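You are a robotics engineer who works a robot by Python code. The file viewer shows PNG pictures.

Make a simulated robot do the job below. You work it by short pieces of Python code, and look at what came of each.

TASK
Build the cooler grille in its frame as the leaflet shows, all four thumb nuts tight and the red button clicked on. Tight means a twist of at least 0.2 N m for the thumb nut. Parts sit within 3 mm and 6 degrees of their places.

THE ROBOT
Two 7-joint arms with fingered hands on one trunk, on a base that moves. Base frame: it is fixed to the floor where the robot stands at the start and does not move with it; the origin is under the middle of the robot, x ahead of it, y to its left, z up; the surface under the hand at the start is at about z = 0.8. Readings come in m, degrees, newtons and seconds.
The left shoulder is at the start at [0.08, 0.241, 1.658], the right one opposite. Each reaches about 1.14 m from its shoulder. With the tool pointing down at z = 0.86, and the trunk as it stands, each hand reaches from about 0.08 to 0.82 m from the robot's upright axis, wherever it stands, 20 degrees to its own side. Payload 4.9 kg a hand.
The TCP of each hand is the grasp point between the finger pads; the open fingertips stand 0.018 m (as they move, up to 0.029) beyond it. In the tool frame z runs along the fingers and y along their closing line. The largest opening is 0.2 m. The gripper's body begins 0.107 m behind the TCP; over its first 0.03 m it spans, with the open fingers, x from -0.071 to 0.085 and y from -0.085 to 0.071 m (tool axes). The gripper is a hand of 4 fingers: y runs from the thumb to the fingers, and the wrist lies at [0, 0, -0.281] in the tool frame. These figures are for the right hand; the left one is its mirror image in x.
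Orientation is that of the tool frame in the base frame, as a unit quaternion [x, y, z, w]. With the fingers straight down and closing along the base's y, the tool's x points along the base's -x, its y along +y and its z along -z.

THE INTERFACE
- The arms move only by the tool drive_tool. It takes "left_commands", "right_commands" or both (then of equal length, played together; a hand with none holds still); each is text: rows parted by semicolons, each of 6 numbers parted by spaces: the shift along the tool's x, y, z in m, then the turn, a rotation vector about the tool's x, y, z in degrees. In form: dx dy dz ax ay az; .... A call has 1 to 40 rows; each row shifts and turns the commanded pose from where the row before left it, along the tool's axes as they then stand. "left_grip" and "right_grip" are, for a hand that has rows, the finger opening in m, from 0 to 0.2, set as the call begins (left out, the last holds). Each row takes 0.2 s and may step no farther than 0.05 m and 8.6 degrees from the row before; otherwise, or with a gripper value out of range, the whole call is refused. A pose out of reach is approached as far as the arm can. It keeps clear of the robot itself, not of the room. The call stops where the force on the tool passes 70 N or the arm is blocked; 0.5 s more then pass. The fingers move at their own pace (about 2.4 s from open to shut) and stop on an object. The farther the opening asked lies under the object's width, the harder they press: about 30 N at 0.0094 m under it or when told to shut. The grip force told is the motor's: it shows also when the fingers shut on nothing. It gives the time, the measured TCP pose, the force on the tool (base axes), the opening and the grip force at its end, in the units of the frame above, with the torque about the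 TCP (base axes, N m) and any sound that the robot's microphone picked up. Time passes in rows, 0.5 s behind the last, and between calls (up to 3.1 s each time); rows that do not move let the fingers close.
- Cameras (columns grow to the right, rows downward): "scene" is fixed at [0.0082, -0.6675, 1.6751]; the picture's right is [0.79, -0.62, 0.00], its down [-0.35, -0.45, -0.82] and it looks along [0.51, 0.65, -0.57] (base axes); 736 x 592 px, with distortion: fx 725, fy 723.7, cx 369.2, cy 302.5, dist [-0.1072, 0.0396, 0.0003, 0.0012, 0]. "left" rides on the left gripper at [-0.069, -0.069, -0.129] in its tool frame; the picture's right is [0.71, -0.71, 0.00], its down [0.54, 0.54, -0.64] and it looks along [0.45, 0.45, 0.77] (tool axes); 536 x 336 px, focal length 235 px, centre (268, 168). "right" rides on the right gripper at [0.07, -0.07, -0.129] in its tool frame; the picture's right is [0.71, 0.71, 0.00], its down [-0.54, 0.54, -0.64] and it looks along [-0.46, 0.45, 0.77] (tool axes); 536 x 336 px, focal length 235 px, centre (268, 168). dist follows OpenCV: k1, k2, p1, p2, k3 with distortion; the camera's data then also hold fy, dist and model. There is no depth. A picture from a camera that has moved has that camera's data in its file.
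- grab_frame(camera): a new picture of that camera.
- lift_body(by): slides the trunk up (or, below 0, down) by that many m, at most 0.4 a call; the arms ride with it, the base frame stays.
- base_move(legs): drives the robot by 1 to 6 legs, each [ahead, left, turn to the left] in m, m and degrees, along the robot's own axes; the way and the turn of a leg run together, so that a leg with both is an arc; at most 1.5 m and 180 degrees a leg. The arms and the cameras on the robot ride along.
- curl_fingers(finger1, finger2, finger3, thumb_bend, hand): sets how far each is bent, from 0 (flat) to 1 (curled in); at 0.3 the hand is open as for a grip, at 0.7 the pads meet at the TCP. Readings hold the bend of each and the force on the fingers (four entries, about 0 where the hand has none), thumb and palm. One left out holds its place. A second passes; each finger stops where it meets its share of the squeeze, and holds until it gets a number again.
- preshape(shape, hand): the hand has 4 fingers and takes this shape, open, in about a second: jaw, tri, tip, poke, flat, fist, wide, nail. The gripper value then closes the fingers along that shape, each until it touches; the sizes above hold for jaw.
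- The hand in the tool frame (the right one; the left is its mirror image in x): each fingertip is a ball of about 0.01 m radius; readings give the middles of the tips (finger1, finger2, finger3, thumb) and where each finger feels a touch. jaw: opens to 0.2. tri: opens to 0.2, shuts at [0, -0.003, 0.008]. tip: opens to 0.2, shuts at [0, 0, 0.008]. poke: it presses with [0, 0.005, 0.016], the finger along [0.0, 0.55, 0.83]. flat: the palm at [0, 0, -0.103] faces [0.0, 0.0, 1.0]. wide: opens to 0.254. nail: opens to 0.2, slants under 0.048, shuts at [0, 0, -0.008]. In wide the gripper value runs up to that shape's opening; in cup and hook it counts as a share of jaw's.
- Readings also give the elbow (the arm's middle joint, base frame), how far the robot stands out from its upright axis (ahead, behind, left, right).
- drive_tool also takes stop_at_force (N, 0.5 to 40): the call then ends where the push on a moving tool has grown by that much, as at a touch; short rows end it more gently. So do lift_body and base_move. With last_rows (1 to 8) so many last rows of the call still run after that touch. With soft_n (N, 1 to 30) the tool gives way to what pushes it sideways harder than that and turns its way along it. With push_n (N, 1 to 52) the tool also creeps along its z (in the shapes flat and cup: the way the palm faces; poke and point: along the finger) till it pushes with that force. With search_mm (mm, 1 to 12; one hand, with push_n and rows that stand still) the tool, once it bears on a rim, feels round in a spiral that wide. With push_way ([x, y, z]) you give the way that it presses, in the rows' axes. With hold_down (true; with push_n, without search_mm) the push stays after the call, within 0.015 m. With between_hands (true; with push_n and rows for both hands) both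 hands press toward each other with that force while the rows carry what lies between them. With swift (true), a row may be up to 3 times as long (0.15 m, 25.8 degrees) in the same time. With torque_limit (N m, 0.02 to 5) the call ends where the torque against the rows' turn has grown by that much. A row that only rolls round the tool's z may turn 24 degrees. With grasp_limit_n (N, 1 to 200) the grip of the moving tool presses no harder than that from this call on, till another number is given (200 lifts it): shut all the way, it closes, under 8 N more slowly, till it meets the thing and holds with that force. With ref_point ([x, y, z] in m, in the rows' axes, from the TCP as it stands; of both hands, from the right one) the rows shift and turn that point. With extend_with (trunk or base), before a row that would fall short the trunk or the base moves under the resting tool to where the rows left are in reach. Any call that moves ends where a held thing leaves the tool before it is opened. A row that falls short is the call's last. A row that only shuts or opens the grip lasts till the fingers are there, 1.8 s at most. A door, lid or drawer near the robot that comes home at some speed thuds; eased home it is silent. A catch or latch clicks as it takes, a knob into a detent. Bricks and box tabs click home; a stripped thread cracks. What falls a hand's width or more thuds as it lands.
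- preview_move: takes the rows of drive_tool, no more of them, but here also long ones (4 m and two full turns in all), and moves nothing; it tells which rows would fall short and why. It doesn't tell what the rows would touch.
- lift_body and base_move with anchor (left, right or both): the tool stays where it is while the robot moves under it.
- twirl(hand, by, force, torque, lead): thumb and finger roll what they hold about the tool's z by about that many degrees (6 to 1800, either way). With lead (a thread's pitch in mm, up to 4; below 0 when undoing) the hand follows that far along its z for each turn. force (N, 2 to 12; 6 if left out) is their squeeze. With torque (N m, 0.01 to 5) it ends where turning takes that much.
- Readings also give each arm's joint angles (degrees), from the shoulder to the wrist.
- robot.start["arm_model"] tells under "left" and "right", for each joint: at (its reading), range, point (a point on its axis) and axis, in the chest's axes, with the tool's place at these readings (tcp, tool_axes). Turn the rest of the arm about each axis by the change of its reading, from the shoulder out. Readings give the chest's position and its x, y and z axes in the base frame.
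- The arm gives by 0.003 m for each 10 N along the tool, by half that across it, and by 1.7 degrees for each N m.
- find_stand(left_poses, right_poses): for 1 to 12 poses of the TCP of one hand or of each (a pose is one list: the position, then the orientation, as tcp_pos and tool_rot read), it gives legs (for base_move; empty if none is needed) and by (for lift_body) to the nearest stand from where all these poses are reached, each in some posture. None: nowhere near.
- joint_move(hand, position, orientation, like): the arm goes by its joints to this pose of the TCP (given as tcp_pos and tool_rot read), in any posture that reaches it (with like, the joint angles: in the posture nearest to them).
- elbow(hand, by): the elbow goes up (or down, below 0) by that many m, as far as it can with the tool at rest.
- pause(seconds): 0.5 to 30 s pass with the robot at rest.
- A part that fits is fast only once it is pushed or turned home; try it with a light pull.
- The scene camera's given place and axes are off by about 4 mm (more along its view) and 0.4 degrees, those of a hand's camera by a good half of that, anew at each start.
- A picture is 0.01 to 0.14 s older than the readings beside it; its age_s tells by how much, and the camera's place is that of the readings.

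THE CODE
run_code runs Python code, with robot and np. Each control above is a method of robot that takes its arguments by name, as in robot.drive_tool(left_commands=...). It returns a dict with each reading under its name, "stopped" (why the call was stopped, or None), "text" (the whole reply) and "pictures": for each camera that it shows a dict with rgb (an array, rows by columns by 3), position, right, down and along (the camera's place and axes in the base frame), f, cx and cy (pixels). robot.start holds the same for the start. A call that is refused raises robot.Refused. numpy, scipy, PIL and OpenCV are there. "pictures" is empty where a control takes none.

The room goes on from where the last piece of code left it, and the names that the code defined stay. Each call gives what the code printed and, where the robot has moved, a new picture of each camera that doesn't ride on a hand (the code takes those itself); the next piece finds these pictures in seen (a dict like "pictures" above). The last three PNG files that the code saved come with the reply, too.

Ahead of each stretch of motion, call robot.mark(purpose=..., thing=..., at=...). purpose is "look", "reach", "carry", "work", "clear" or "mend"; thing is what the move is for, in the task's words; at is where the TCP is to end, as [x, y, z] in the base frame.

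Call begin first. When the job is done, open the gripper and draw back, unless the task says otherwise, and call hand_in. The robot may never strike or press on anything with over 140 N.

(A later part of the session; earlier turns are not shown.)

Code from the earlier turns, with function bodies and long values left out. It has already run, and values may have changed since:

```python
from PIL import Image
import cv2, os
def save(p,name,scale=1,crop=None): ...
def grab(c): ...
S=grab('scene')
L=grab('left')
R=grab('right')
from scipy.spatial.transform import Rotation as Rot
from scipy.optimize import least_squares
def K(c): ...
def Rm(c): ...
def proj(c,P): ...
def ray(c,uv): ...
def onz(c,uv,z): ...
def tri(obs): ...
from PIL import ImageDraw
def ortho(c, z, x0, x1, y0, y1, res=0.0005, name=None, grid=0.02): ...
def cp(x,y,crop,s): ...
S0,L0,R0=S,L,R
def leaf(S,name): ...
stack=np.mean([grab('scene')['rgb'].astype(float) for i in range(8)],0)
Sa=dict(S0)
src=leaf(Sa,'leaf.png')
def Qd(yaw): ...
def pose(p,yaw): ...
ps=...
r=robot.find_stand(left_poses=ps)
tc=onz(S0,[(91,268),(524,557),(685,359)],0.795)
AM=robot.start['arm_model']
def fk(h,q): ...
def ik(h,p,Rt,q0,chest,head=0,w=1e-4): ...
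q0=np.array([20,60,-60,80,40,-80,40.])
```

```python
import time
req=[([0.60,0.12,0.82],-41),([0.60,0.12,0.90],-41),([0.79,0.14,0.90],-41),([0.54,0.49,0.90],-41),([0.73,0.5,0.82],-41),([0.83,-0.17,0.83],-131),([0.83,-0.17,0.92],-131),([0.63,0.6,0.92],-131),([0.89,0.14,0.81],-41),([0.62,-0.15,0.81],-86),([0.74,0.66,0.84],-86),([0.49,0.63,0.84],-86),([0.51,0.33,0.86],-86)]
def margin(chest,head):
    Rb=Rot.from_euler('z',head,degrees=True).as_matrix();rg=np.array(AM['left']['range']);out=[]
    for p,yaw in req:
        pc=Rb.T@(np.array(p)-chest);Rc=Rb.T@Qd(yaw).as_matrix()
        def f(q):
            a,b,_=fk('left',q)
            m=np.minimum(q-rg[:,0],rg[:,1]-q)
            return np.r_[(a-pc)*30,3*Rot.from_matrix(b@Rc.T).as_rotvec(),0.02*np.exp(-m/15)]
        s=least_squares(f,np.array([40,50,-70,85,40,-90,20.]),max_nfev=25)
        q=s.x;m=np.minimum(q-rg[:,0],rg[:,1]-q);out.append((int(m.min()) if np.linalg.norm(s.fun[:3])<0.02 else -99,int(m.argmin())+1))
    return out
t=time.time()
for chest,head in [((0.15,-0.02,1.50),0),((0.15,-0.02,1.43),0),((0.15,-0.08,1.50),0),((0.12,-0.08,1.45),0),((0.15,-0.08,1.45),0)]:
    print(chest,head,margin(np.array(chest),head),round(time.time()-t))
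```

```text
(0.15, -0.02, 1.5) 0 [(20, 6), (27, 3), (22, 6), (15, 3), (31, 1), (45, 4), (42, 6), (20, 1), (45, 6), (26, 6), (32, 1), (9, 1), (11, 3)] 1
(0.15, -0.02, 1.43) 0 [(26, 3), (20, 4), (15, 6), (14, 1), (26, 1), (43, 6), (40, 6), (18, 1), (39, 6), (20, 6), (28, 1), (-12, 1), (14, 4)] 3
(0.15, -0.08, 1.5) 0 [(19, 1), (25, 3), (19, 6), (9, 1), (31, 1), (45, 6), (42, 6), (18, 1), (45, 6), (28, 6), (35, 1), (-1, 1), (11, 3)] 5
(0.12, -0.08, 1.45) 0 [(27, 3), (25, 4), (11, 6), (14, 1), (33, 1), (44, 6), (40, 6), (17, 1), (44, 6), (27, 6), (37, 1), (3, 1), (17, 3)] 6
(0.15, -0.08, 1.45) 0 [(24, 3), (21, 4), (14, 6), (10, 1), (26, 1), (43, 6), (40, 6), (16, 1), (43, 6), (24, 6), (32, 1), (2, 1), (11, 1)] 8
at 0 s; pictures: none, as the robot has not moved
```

```python
for chest,head in [((0.09,0.0,1.50),-15),((0.09,0.0,1.53),-15),((0.10,0.02,1.50),-12),((0.11,0.02,1.50),-10),((0.11,0.02,1.53),-10)]:
    print(chest,head,margin(np.array(chest),head))
for yaw in (0,-45,-90):
    q,e,a=ik('right',[0.14,-0.44,0.93],Qd(yaw),np.array([30,-20,-20,100,20,-70,-20.]),np.array([0.0084,0,1.657]),0)
    print(yaw,q.round(0),e,a,fk('right',q)[2][3].round(2))
```

```text
(0.09, 0.0, 1.5) -15 [(23, 3), (26, 3), (22, 6), (8, 3), (17, 6), (46, 6), (42, 6), (5, 1), (45, 6), (31, 6), (25, 6), (-1, 1), (7, 3)]
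(0.09, 0.0, 1.53) -15 [(23, 3), (25, 3), (38, 6), (7, 3), (14, 1), (40, 4), (43, 6), (6, 1), (47, 6), (40, 6), (28, 1), (0, 1), (5, 3)]
(0.1, 0.02, 1.5) -12 [(25, 3), (22, 6), (23, 6), (10, 3), (19, 6), (40, 4), (42, 6), (8, 1), (45, 6), (32, 6), (23, 6), (2, 1), (8, 3)]
(0.11, 0.02, 1.5) -10 [(25, 3), (22, 6), (23, 6), (10, 3), (25, 1), (40, 4), (42, 6), (12, 1), (45, 6), (31, 6), (23, 6), (4, 1), (9, 3)]
(0.11, 0.02, 1.53) -10 [(25, 3), (22, 6), (24, 6), (10, 3), (25, 1), (32, 4), (44, 6), (9, 1), (47, 6), (33, 6), (25, 1), (4, 1), (7, 3)]
0 [-26. -58.  29. 122.  26. -70. -91.] 1.4858748693966652e-08 4.150244770889337e-05 [-0.24 -0.42 -0.27]
-45 [  3. -45.  28. 122.  20. -81. -72.] 1.2686779472734695e-08 2.7787941927664813e-05 [-0.22 -0.25 -0.34]
-90 [ 27. -38.  21. 122.  13. -86. -45.] 9.380951903774107e-09 1.4034320555863044e-05 [-0.15 -0.14 -0.38]
at 0 s; pictures: none, as the robot has not moved
```

```python
print(margin(np.array((0.0084,0,1.48)),0))
q,e,a=ik('right',[0.17,-0.45,0.92],Qd(-20),np.array([-10,-45,25,118,20,-75,-80.]),np.array([0.0084,0,1.657]),0)
print(q.round(0),e,a,fk('right',q)[2][3].round(2))
robot.mark(purpose='clear',thing='right hand away from the parts',at=[0.17,-0.45,0.92])
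r=robot.joint_move(hand='right',position=[0.17,-0.45,0.92],orientation=list(Qd(-20).as_quat()),like=list(q))
print(r['text'])
```

```text
[(38, 3), (37, 3), (37, 6), (27, 1), (45, 6), (-99, 4), (-99, 4), (33, 1), (-99, 4), (41, 6), (19, 4), (10, 1), (28, 3)]
[-13. -47.  32. 119.  23. -78. -85.] 1.9732146224464776e-09 4.940124137209278e-06 [-0.22 -0.33 -0.33]
time_s: 9.5
left_tcp_pos: [0.6598, 0.4854, 1.1344]
left_tool_rot: [0.0, 1.0, 0.0, -0.001]
left_ft_force: [0.2, -0.2, -0.4]
left_torque: [0.0, -0.04, 0.01]
left_width: 0.1997
left_grip_force: 0.1
left_shape: jaw
left_bend: [0.3, 0.3, 0.3, 0.3]
left_finger forces: [0.0, 0.0, 0.0, 0.0, 0.1, 0.0]
left_fingertips: [[-0.1104, 0.0003, 0.0083], [0.0008, 0.1102, 0.0077], [0.1093, 0.0, 0.0076], [0.0001, -0.1099, 0.0083]]
left_joint angles: [20.8, 26.6, 3.1, 88.7, -1.5, -115.3, 65.8]
left_elbow: [0.3014, 0.3263, 1.279]
right_tcp_pos: [0.1701, -0.4495, 0.9187]
right_tool_rot: [0.173, 0.985, 0.0, 0.001]
right_ft_force: [0.5, 1.3, -0.9]
right_torque: [-0.01, -0.03, 0.02]
right_width: 0.1997
right_grip_force: 0.0
right_shape: jaw
right_bend: [0.3, 0.3, 0.3, 0.3]
right_finger forces: [0.1, 0.0, 0.0, 0.0, 0.0, 0.0]
right_fingertips: [[0.1086, 0.0002, 0.0086], [0.0004, 0.1093, 0.0077], [-0.1091, -0.0001, 0.0075], [0.0001, -0.1096, 0.0081]]
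right_joint angles: [-12.4, -46.5, 31.8, 118.7, 23.2, -77.7, -85.8]
right_elbow: [-0.2093, -0.3237, 1.3249]
trunk travel left (down, up): [-0.676, 0.164]
robot x, y, heading: [-0.0018, -0.0009, -0.2]
stands out: [0.781, 0.3, 0.607, 0.567]
chest position: [0.0024, 0.0001, 1.6579]
chest axes: [[1.0, 0.0, -0.0019], [0.0, 1.0, -0.0001], [0.0019, 0.0001, 1.0]]
at 9 s; pictures: scene
```

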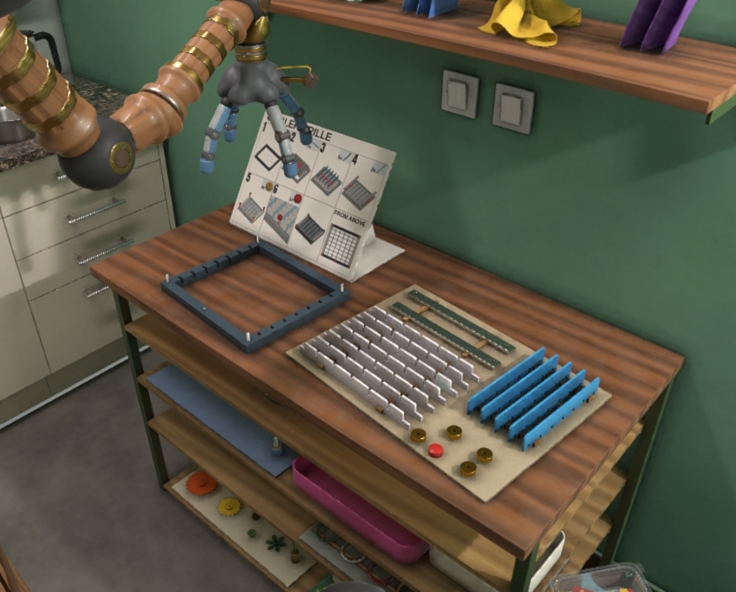

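```python
def gstack(c,n=6):
    ps=[grab(c) for i in range(n)];p=dict(ps[-1]);p['rgbf']=np.mean([q['rgb'].astype(np.float32) for q in ps],0);p['rgb']=p['rgbf'].round().astype(np.uint8);return p
S1=gstack('scene',8)
n=np.array([0.985,0.172,0]);wall=n@tc[2];print('table back edge',wall)
def onplane(c,uv,n,d):
    r_=ray(c,uv);o=np.array(c['position']);return (o+r_*((d-n@o)/(r_@n))[:,None]).squeeze()
for d in (0.0,0.15,0.2,0.25): print(d,onplane(S1,[(270,8),(710,100)],n,wall+0.02-d).round(3).tolist())
# leaflet plane by rectangle constraint
b1=onz(S1,src[2],0.797);b0=onz(S1,src[3],0.797);u=(b1-b0)/np.linalg.norm(b1-b0)
t1=onplane(S1,src[1],u,u@b1);print('leaflet',b0,b1,t1,np.linalg.norm(t1-b1))
VL=[]  # left views with readings
def snap(r=None,tag='',n=3):
    p=gstack('left',n);p['tag']=tag;p['rd']=r;VL.append(p);return p
L0['tag']='start';L0['rd']=robot.start;VL.append(L0)
def brief(r,h='left'):
    print('t',r['time_s'],'stop',r['stopped'],'pos',r[h+'_tcp_pos'],'rot',r[h+'_tool_rot'],'F',r[h+'_ft_force'],'T',r[h+'_torque'],'w',r[h+'_width'],'gf',r[h+'_grip_force'])
    print('   q',r[h+'_joint angles'],'ff',r[h+'_finger forces'],'tips',r[h+'_fingertips'])
    known=('left_','right_','time_s','trunk','robot x','stands','chest')
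    for l in r['text'].split('\n'):
        if not l.startswith(known) or 'touch' in l: print('   >>',l)
robot.mark(purpose='reach',thing='first silver strip (trunk down for reach)',at=[0.66,0.485,0.965])
r=robot.lift_body(by=-0.17);brief(r);RD=r
p=snap(r,'lowered');save(p,'l.png',2)
```

```text
table back edge 1.1014389111154954
0.0 [[0.971, 0.957, 1.268], [1.159, -0.115, 1.286]]
0.15 [[0.854, 0.759, 1.317], [1.018, -0.182, 1.334]]
0.2 [[0.815, 0.692, 1.334], [0.971, -0.205, 1.35]]
0.25 [[0.775, 0.626, 1.351], [0.924, -0.227, 1.366]]
leaflet [0.73098684 0.82615563 0.797     ] [0.80768576 0.41158659 0.797     ] [0.95130796 0.43815796 1.05728946] 0.2984693939482237
t 12.1 stop None pos [0.6591, 0.4862, 0.9638] rot [0.0, 1.0, 0.0, -0.001] F [-0.1, -0.7, 0.0] T [0.01, 0.02, 0.06] w 0.1997 gf 0.0
   q [20.7, 26.6, 3.1, 88.8, -1.5, -115.4, 65.8] ff [0.0, 0.1, 0.1, 0.0, 0.0, 0.0] tips [[-0.1104, 0.0003, 0.0083], [0.0008, 0.1102, 0.0077], [0.1093, 0.0, 0.0076], [0.0001, -0.1099, 0.0083]]
at 12 s; pictures: scene, l.png
```

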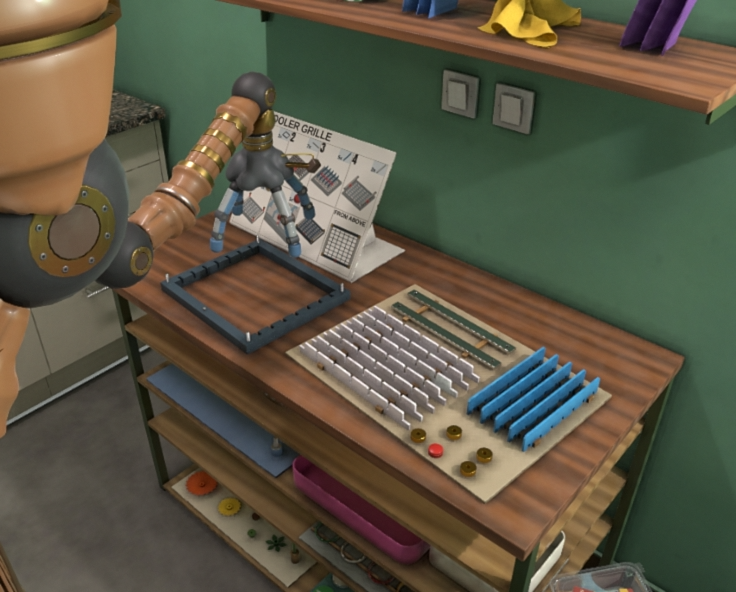

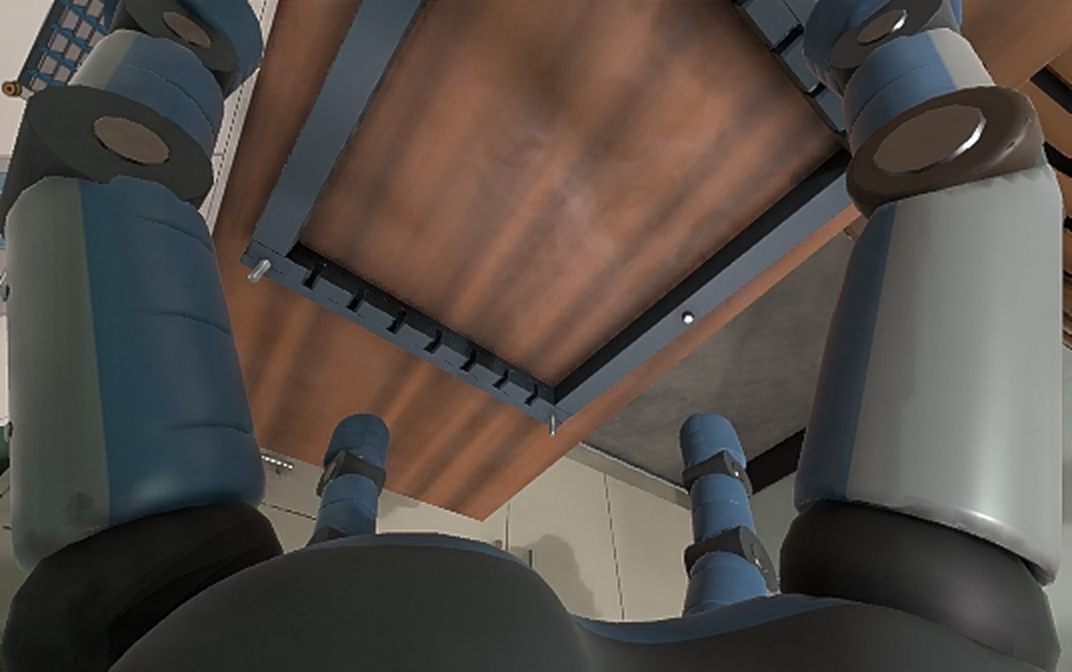

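```python
from scipy.spatial.transform import Slerp
ca,sa=np.cos(np.radians(40)),np.sin(np.radians(40));h=np.sqrt(.5)
CT=np.array([[h,-h,0],[ca*h,ca*h,-sa],[sa*h,sa*h,ca]])  # rows: cam axes in tool frame (nominal)
def toolR(c): return Rot.from_matrix(Rm(c).T@CT)
for p in VL:
    Rt=toolR(p);print(Rt.as_quat().round(4),Rt.inv().apply(np.array(p['position'])-p['rd']['left_tcp_pos']).round(5))
def cur():
    c=grab('left');return np.array(RD['left_tcp_pos']),toolR(c)
def mkrows(p0,R0,wps,step=0.035,astep=7.0,ease=True,blend=0.0):
    # wps: list of (pos,Rot); polyline, corners rounded, resampled into rows
    P=[np.array(p0,float)]+[np.array(w[0],float) for w in wps];Rs=Rot.concatenate([R0]+[w[1] for w in wps])
    seg=[max(np.linalg.norm(P[i+1]-P[i])/step,np.degrees((Rs[i].inv()*Rs[i+1]).magnitude())/astep,1e-6) for i in range(len(wps))]
    s=np.r_[0,np.cumsum(seg)];T=s[-1]
    if ease and T>2:
        n=int(np.ceil(T+1.0));v=np.ones(n);v[0]=v[-1]=0.5;ts=np.cumsum(v)/v.sum()*T
    else:
        n=max(1,int(np.ceil(T)));ts=np.arange(1,n+1)/n*T
    ts=np.minimum(ts,T)
    sl=Slerp(s,Rs);P=np.array(P);out=[];pp,Rp=P[0],R0
    for t in ts:
        pn=np.array([np.interp(t,s,P[:,k]) for k in range(3)]);Rn=sl(t)
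        out.append(np.r_[Rp.inv().apply(pn-pp),(Rp.inv()*Rn).as_rotvec(degrees=True)]);pp,Rp=pn,Rn
    return out
def txt(rows): return '; '.join(' '.join('%.5f'%v for v in r) for r in rows)
def go(wps,grip=None,step=0.035,astep=7.0,ease=True,hold=0,show=True,preview=False,**kw):
    global RD
    p0,R0=cur();rows=mkrows(p0,R0,wps,step,astep,ease)+[np.zeros(6)]*hold
    if preview:
        print(robot.preview_move(left_commands=txt(rows))['text']);return
    if grip is not None: kw['left_grip']=grip
    RD=robot.drive_tool(left_commands=txt(rows),**kw)
    if show: brief(RD)
    return RD
go([([0.63,0.36,0.95],Qd(-41)),([0.61,0.125,0.92],Qd(-41)),([0.61,0.125,0.83],Qd(-41))],preview=True)
robot.mark(purpose='reach',thing='first silver strip',at=[0.61,0.125,0.83])
go([([0.63,0.36,0.95],Qd(-41))])
p=snap(RD,'f1');save(p,'l.png',2)
```

```text
[-0.e+00  1.e+00 -6.e-04 -7.e-04] [-0.07091 -0.06977 -0.12911]
[ 7.0e-04  1.0e+00  7.0e-04 -1.3e-03] [-0.07187 -0.06872 -0.13008]
every row is in reach
left fingertips at the last pose, as now bent (base frame): [[0.694, 0.052, 0.823], [0.683, 0.208, 0.823], [0.528, 0.196, 0.823], [0.539, 0.041, 0.823]]
t 14.0 stop None pos [0.6311, 0.3598, 0.9498] rot [0.35, 0.937, -0.001, 0.002] F [-0.1, -0.7, -0.4] T [0.04, 0.01, 0.0] w 0.1997 gf 0.0
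   q [-23.6, 23.4, 46.4, 99.9, -18.2, -115.2, 20.6] ff [0.0, 0.0, 0.0, 0.1, 0.1, 0.0] tips [[-0.1104, 0.0003, 0.0083], [0.0008, 0.1102, 0.0077], [0.1093, 0.0, 0.0076], [0.0001, -0.1099, 0.0083]]
   >> left joints allow a turn about the tool's z of: [190.0, -190.0]
at 14 s; pictures: scene, l.png
```

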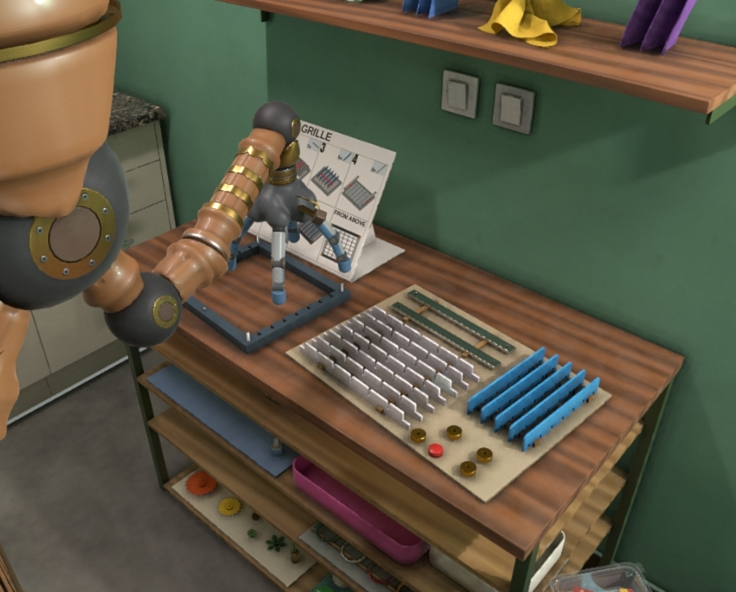

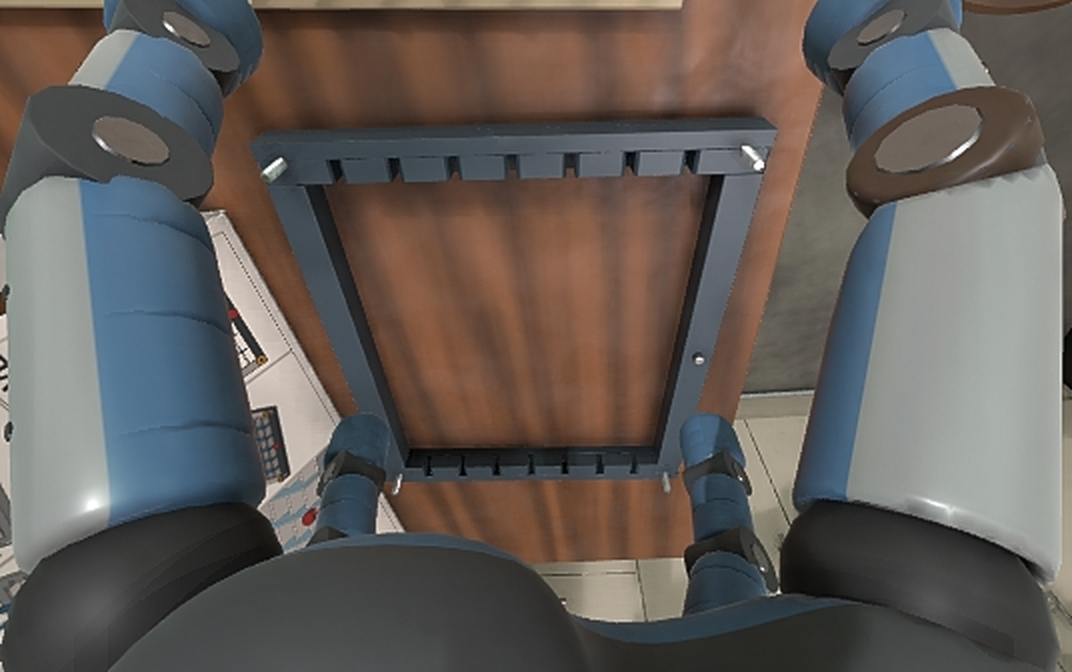

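```python
for i in range(3):
    r=robot.grab_frame(camera='left');c=r['pictures']['left'];print(r.keys(),r['text'][:300],c['position'],toolR(c).as_quat().round(4))
print(toolR(c).inv().apply(np.array(c['position'])-RD['left_tcp_pos']), RD['left_elbow'])
save(p,'a.png',5,(120,50,400,105));save(p,'b.png',8,(185,205,350,255));
ortho(p,0.82,0.46,0.8,0.3,0.70,0.0003,'o3.png',0.05);
```

```text
dict_keys(['stopped', 'text', 'taken', 'pictures']) taken [0.6387 0.2617 1.078 ] [ 0.35    0.9367 -0.0015  0.0034]
dict_keys(['stopped', 'text', 'taken', 'pictures']) taken [0.6387 0.2617 1.078 ] [ 0.35    0.9367 -0.0015  0.0034]
dict_keys(['stopped', 'text', 'taken', 'pictures']) taken [0.6387 0.2617 1.078 ] [ 0.35    0.9367 -0.0015  0.0034]
[-0.0710238  -0.06911778 -0.12765172] [0.2788, 0.1893, 1.0888]
at 14 s; pictures: a.png, b.png, o3.png
```

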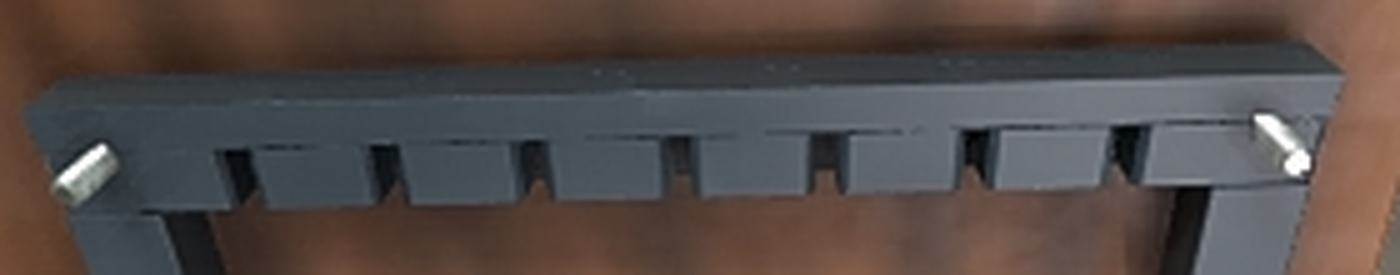

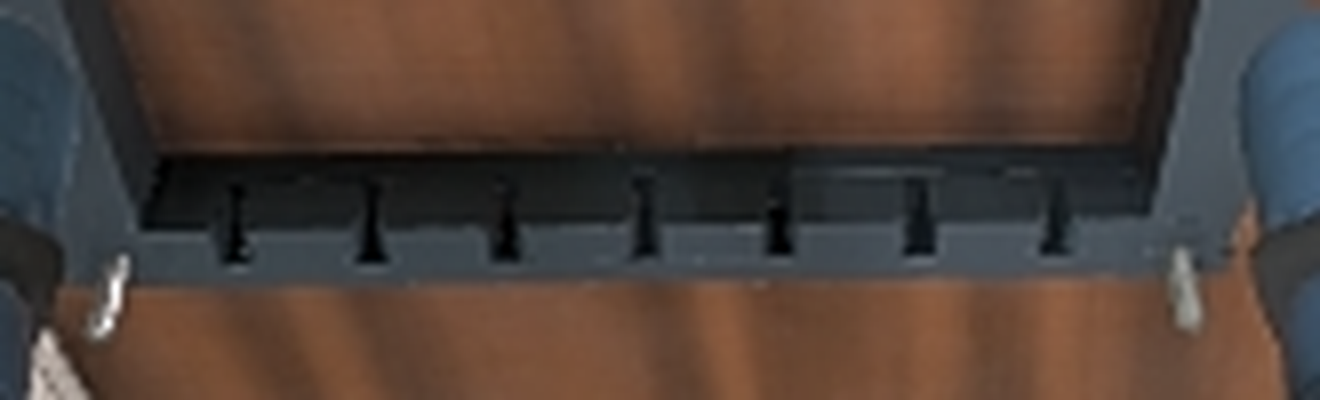

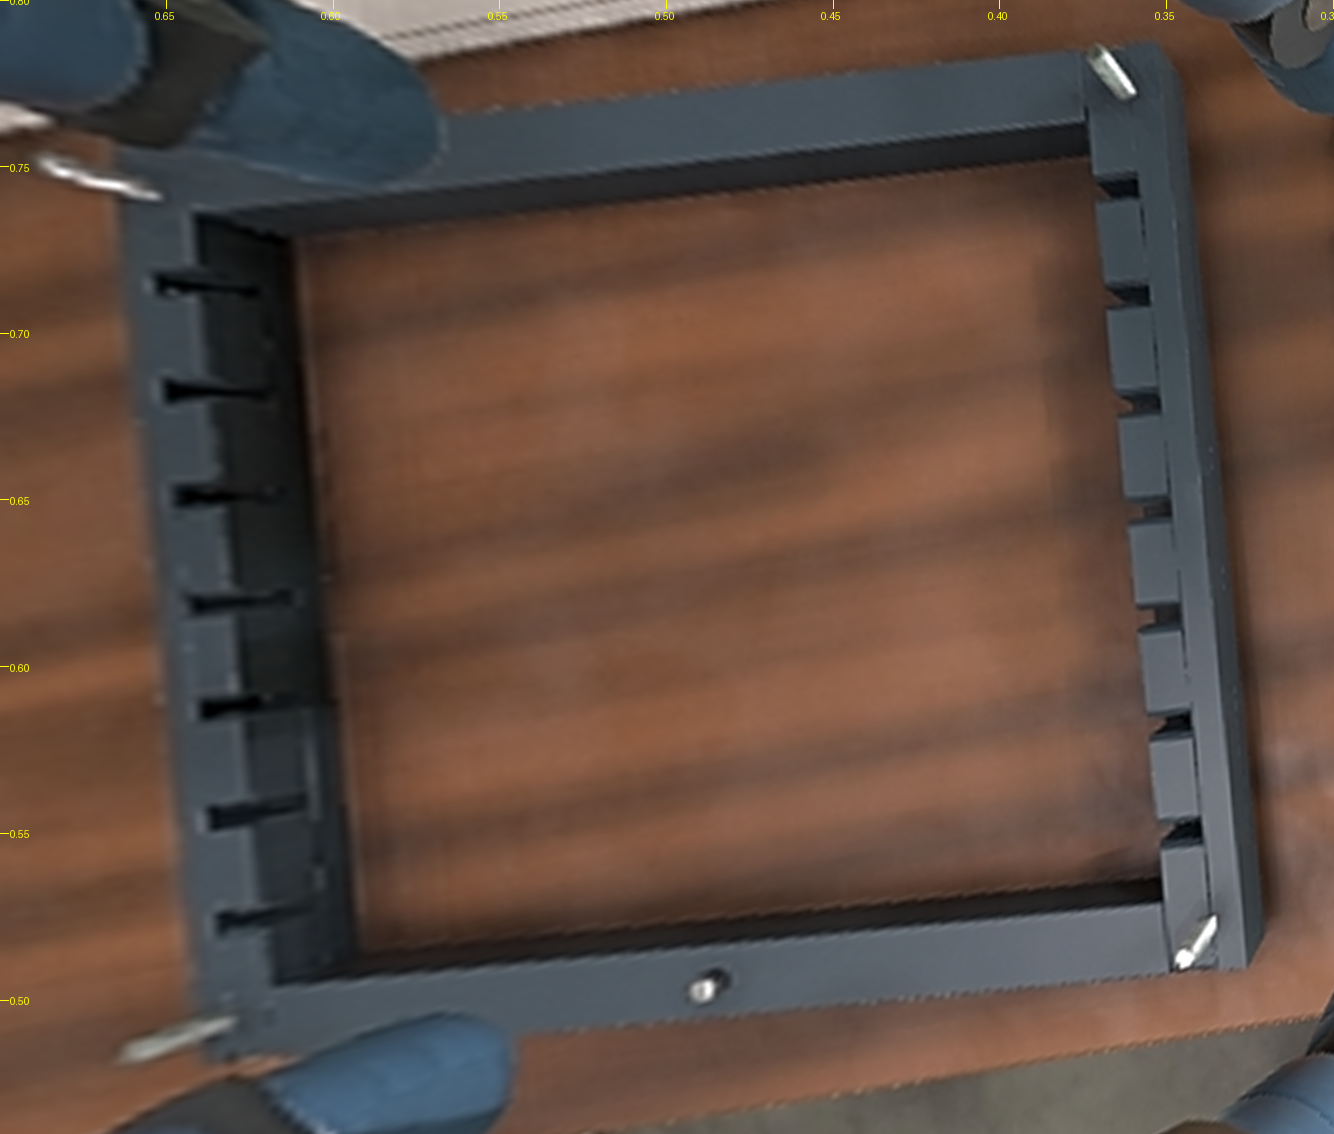

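```python
CMD=[np.array([0.6305,0.3600,0.9500]),Qd(-41)]
def go(wps,grip=None,step=0.035,astep=7.0,ease=True,hold=0,show=True,preview=False,**kw):
    global RD,CMD
    rows=mkrows(CMD[0],CMD[1],wps,step,astep,ease)+[np.zeros(6)]*hold
    if preview:
        print(robot.preview_move(left_commands=txt(rows))['text']);return
    if grip is not None: kw['left_grip']=grip
    RD=robot.drive_tool(left_commands=txt(rows),**kw)
    CMD=[np.array(wps[-1][0],float),wps[-1][1]]
    if RD['stopped']: CMD=[np.array(RD['left_tcp_pos']),CMD[1]]
    if show: brief(RD)
    Rr=Rot.from_quat(RD['left_tool_rot'])
    print('   err mm',((np.array(RD['left_tcp_pos'])-CMD[0])*1e3).round(1),'deg',(Rr*CMD[1].inv()).as_rotvec(degrees=True).round(2))
    return RD
go([([0.604,0.132,0.915],Qd(-41.3))],grip=0.13)
p=snap(RD,'s1',4);save(p,'l.png',2)
ortho(p,0.825,0.55,0.92,-0.02,0.34,0.0003,'o3.png',0.05);
```

```text
t 16.7 stop None pos [0.6035, 0.1323, 0.9176] rot [0.352, 0.936, -0.001, 0.001] F [1.4, 1.0, -0.6] T [0.0, 0.01, -0.01] w 0.131 gf 0.0
   q [-48.9, 17.5, 45.6, 101.9, -13.3, -113.7, 48.0] ff [0.0, 0.1, 0.0, 0.0, 0.0, 0.1] tips [[-0.0732, -0.0002, 0.0087], [-0.0001, 0.0738, 0.0082], [0.0741, 0.0001, 0.0076], [0.0002, -0.0746, 0.0089]]
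   >> left joints allow a turn about the tool's z of: [230.0, -170.0]
   err mm [-0.5  0.3  2.6] deg [-0.15 -0.07  0.08]
at 17 s; pictures: scene, l.png, o3.png
```

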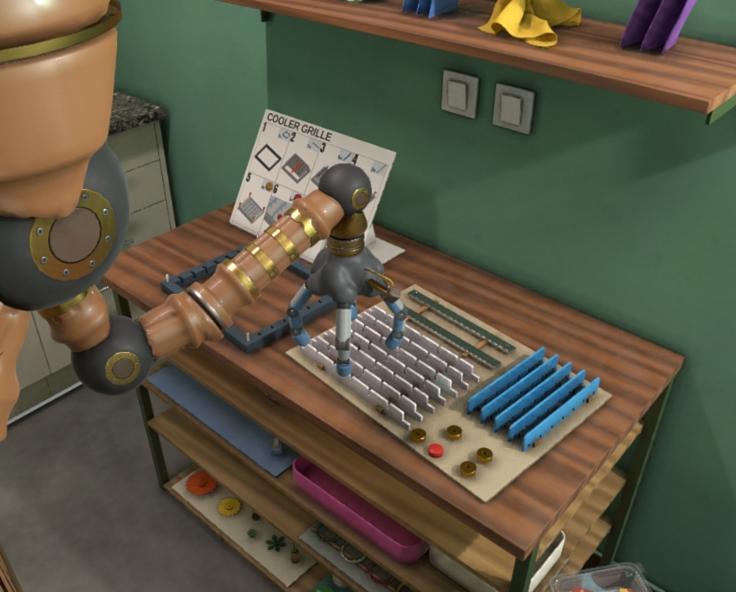

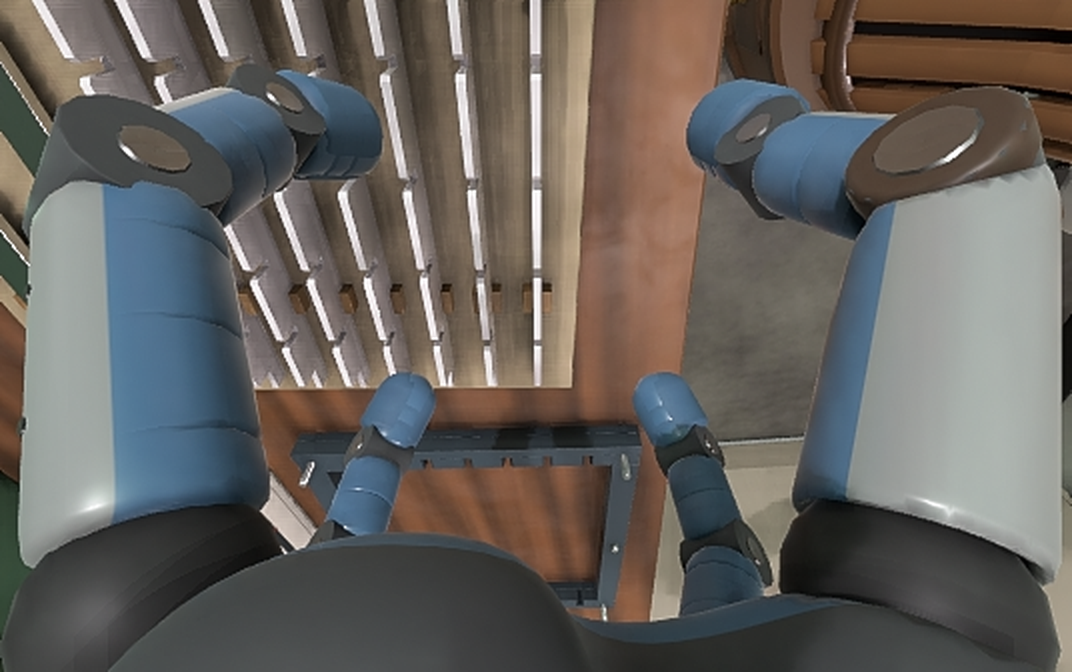

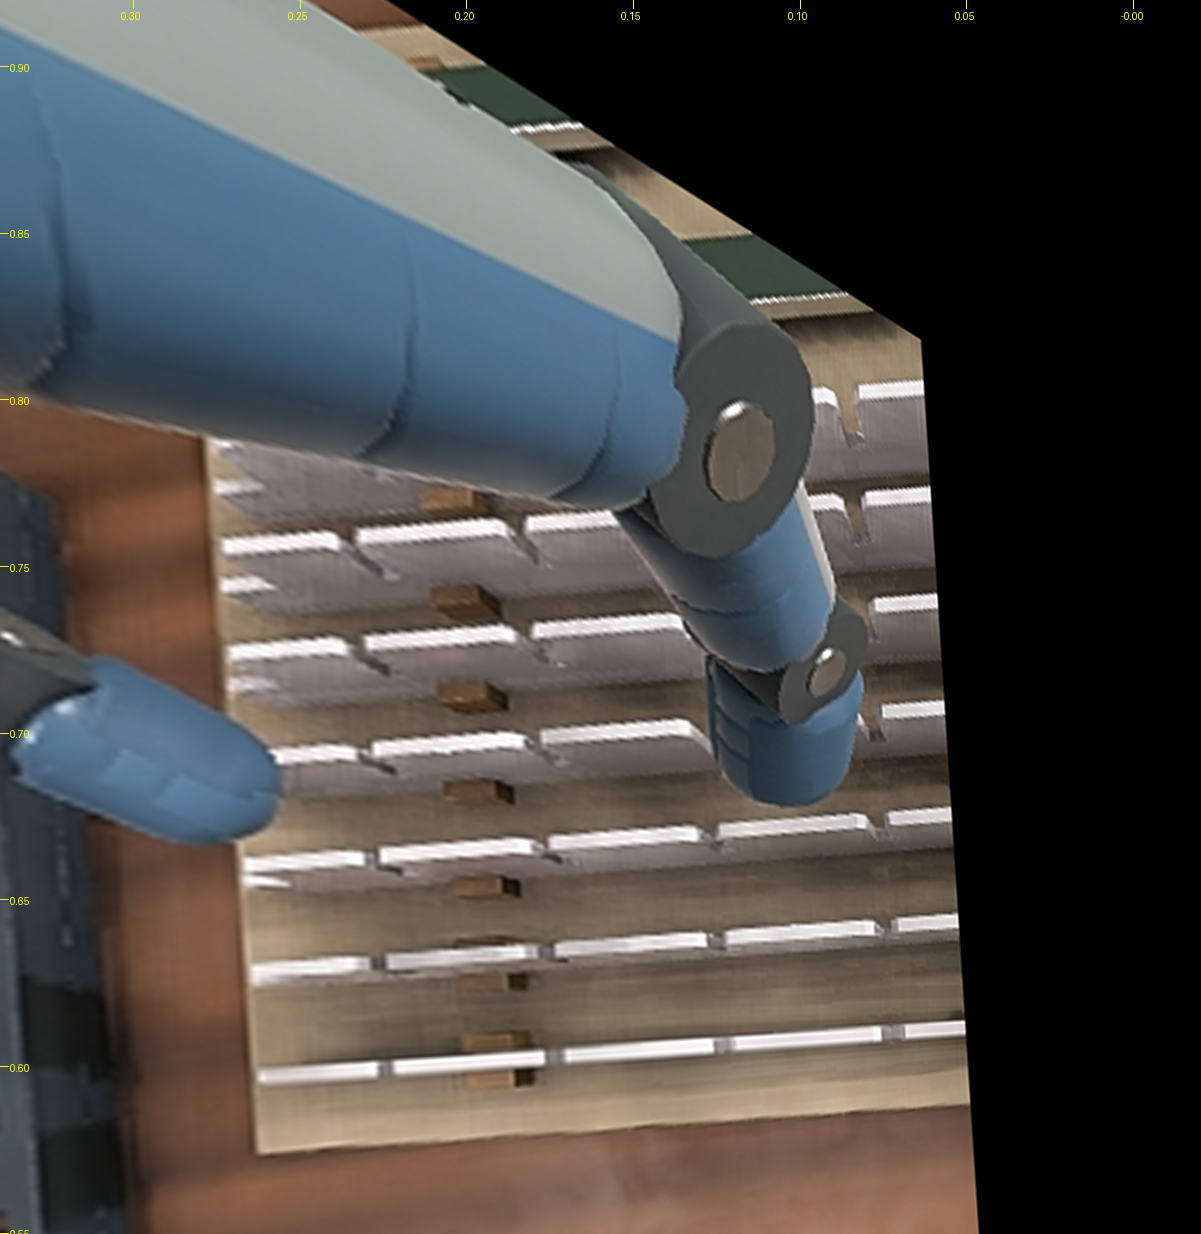

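```python
from scipy.ndimage import map_coordinates
offs=[toolR(p).inv().apply(np.array(p['position'])-p['rd']['left_tcp_pos']) for p in VL];print(np.round(offs,4))
rel=[(Rot.from_quat(p['rd']['left_tool_rot']).inv()*toolR(p)).as_rotvec(degrees=True) for p in VL];print(np.round(rel,2))
COFF=np.mean(offs,0)
def toolpose(p):
    R1=toolR(p);R2=Rot.from_quat(p['rd']['left_tool_rot']);Rr=Rot.concatenate([R1,R2]).mean()
    return 0.5*(np.array(p['rd']['left_tcp_pos'])+np.array(p['position'])-Rr.apply(COFF)),Rr
def camof(v,PR):
    c={k:v[k] for k in ('f','cx','cy','fy','dist','rgb') if k in v}
    g=lambda pre:np.array([PR.get(pre+k,0.) for k in ('x','y','z','rx','ry','rz')])
    if 'rd' in v:
        if 'tp' not in v: v['tp']=toolpose(v)
        t,Rr=v['tp'];d=g('v'+v['tag']+'_');he=g('he_')
        t=t+d[:3];Rr=Rot.from_rotvec(d[3:],degrees=True)*Rr
        c['tool']=(t,Rr)
        pos=t+Rr.apply(COFF+he[:3]);M=Rr.as_matrix()@CT.T@Rot.from_rotvec(he[3:],degrees=True).as_matrix()
    else:
        d=g(v['cal']+'_');M=Rm(v).T;pos=np.array(v['position'])+d[:3];M=M@Rot.from_rotvec(d[3:],degrees=True).as_matrix()
    c['position']=pos;c['right'],c['down'],c['along']=M.T
    return c
def W(x,y,yaw,pts):
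    pts=np.asarray(pts,float);c,s=np.cos(np.radians(yaw)),np.sin(np.radians(yaw))
    return np.stack([x+c*pts[...,0]-s*pts[...,1],y+s*pts[...,0]+c*pts[...,1],pts[...,2]],-1)
def frame_segs(P):
    A,B,wa,wb,zt,z0,pi,m,ds=[P['f_'+k] for k in 'A B wa wb zt z0 pi m ds'.split()]
    sg=[];nm=[]
    def add(n,a,b): nm.append(n);sg.append([a,b])
    for s,sn in((1,'+'),(-1,'-')):
        add('ia'+sn,[s*A,-B,zt],[s*A,B,zt]);add('oa'+sn,[s*(A+wa),-B-wb,zt],[s*(A+wa),B+wb,zt])
        add('ob'+sn,[-A-wa,s*(B+wb),zt],[A+wa,s*(B+wb),zt])
        add('Bia'+sn,[s*A,-B*.8,z0],[s*A,B*.8,z0]);add('Bib'+sn,[-A*.8,s*B,z0],[A*.8,s*B,z0])
        add('Boa'+sn,[s*(A+wa),-B,z0],[s*(A+wa),B,z0]);add('Bob'+sn,[-A,s*(B+wb),z0],[A,s*(B+wb),z0])
        e=[-A]+[(i-3)*pi+k*m for i in range(7) for k in(-1,1)]+[A]
        for i in range(8): add('ib'+sn,[e[2*i]+.002,s*B,zt],[e[2*i+1]-.002,s*B,zt])
        for i in range(7):
            a=(i-3)*pi
            for k in(-1,1): add('sl'+sn,[a+k*m,s*(B+.002),zt],[a+k*m,s*(B+ds-.002),zt])
            add('se'+sn,[a-m*.5,s*(B+ds),zt],[a+m*.5,s*(B+ds),zt])
    return nm,W(P['f_x'],P['f_y'],P['f_yaw'],sg)
def silver_local(P,z):
    t,ps,ms,Lb=[P['s_'+k] for k in 't ps ms Lb'.split()]
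    sg=[];nm=[]
    e=[-Lb]+[(j-2)*ps+k*ms for j in range(5) for k in(-1,1)]+[Lb]
    for j in range(6):
        for k in(-1,1): nm.append('side');sg.append([[k*t/2,e[2*j]+.002,z],[k*t/2,e[2*j+1]-.002,z]])
    for j,b in enumerate(e): nm.append('end' if 0<j<11 else 'tip');sg.append([[-t*.25,b,z],[t*.25,b,z]])
    return nm,np.array(sg)
def silver_segs(P,which=range(7)):
    NM=[];SG=[]
    nm,sg=silver_local(P,P['s_z'])
    for i in which:
        c=W(P['s_x'],P['s_y'],P['s_yaw'],[i*P['s_pi']+P['s%d_a'%i],P['s%d_b'%i],0])
        NM+=[n+str(i) for n in nm];SG.append(W(c[0],c[1],P['s_yaw']+P['s%d_yaw'%i],sg))
    return NM,np.concatenate(SG)
def mat_segs(P):
    a,b,z=P['m_a'],P['m_b'],P['m_z']
    return ['m0','m1','m2','m3'],W(P['m_x'],P['m_y'],P['m_yaw'],[[[-a,-b,z],[-a,b,z]],[[-a,b,z],[a,b,z]],[[a,b,z],[a,-b,z]],[[a,-b,z],[-a,-b,z]]])
PR={};SG={}
def par(k,v,s): PR[k]=v;SG[k]=(v,s)
for k,v in dict(x=.6285,y=.495,zt=.82,z0=.797,A=.1175,B=.139,wa=.021,wb=.024,pi=.032,m=.0037,ds=.013).items(): par('f_'+k,v,.02)
par('f_yaw',5.1,3)
for k,v in dict(x=.606,y=.124,z=.825,pi=.031,t=.0036,ps=.0505,ms=.003,Lb=.137).items(): par('s_'+k,v,.02)
par('s_yaw',3.9,3)
for i in range(7): par('s%d_a'%i,0,.0005);par('s%d_b'%i,0,.002);par('s%d_yaw'%i,0,.2)
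for k,v in dict(x=.756,y=.035,a=.168,b=.238,z=.80).items(): par('m_'+k,v,.02)
par('m_yaw',3.9,3)
def par6(pre,sp,sr):
    for k in 'xyz': par(pre+k,0.,sp);par(pre+'r'+k,0.,sr)
par6('he_',.002,.3);par6('sc_',.005,.4);par6('rc_',.0025,.3)
for v in VL: par6('v'+v['tag']+'_',.0004,.08)
S1['cal']='sc';R0['cal']='rc'
def draw(c,segs,name,scale=3,crop=None,pts=None,col='lime'):
    im=Image.fromarray(c['rgb']);crop=crop or (0,0,im.width,im.height)
    im=im.crop(crop);im=im.resize((im.width*scale,im.height*scale),Image.BICUBIC);d=ImageDraw.Draw(im)
    f=lambda u:tuple((np.array(u)-crop[:2]+.5)*scale-.5)
    for s in segs:
        u=proj(c,np.linspace(s[0],s[1],6))
        if u.min()>-5000: d.line([f(x) for x in u],fill=col)
    if pts is not None:
        for u in pts: x,y=f(u);d.ellipse([x-1.5,y-1.5,x+1.5,y+1.5],fill='red')
    im.save(name)
allsegs=lambda P:np.concatenate([frame_segs(P)[1],silver_segs(P)[1],mat_segs(P)[1]])
draw(camof(VL[2],PR),allsegs(PR),'a.png',4,(110,0,410,260));draw(camof(VL[3],PR),allsegs(PR),'b.png',4,(100,0,370,310));draw(camof(R0,PR),allsegs(PR),'c.png',4,(150,0,430,260))
```

```text
[[-0.0709 -0.0698 -0.1291]
 [-0.0719 -0.0687 -0.1301]
 [-0.071  -0.0691 -0.1277]
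 [-0.0717 -0.0681 -0.13  ]]
[[ 0.07 -0.03 -0.  ]
 [-0.08  0.03  0.08]
 [-0.01 -0.17  0.02]
 [ 0.12  0.03  0.06]]
at 17 s; pictures: a.png, b.png, c.png
```

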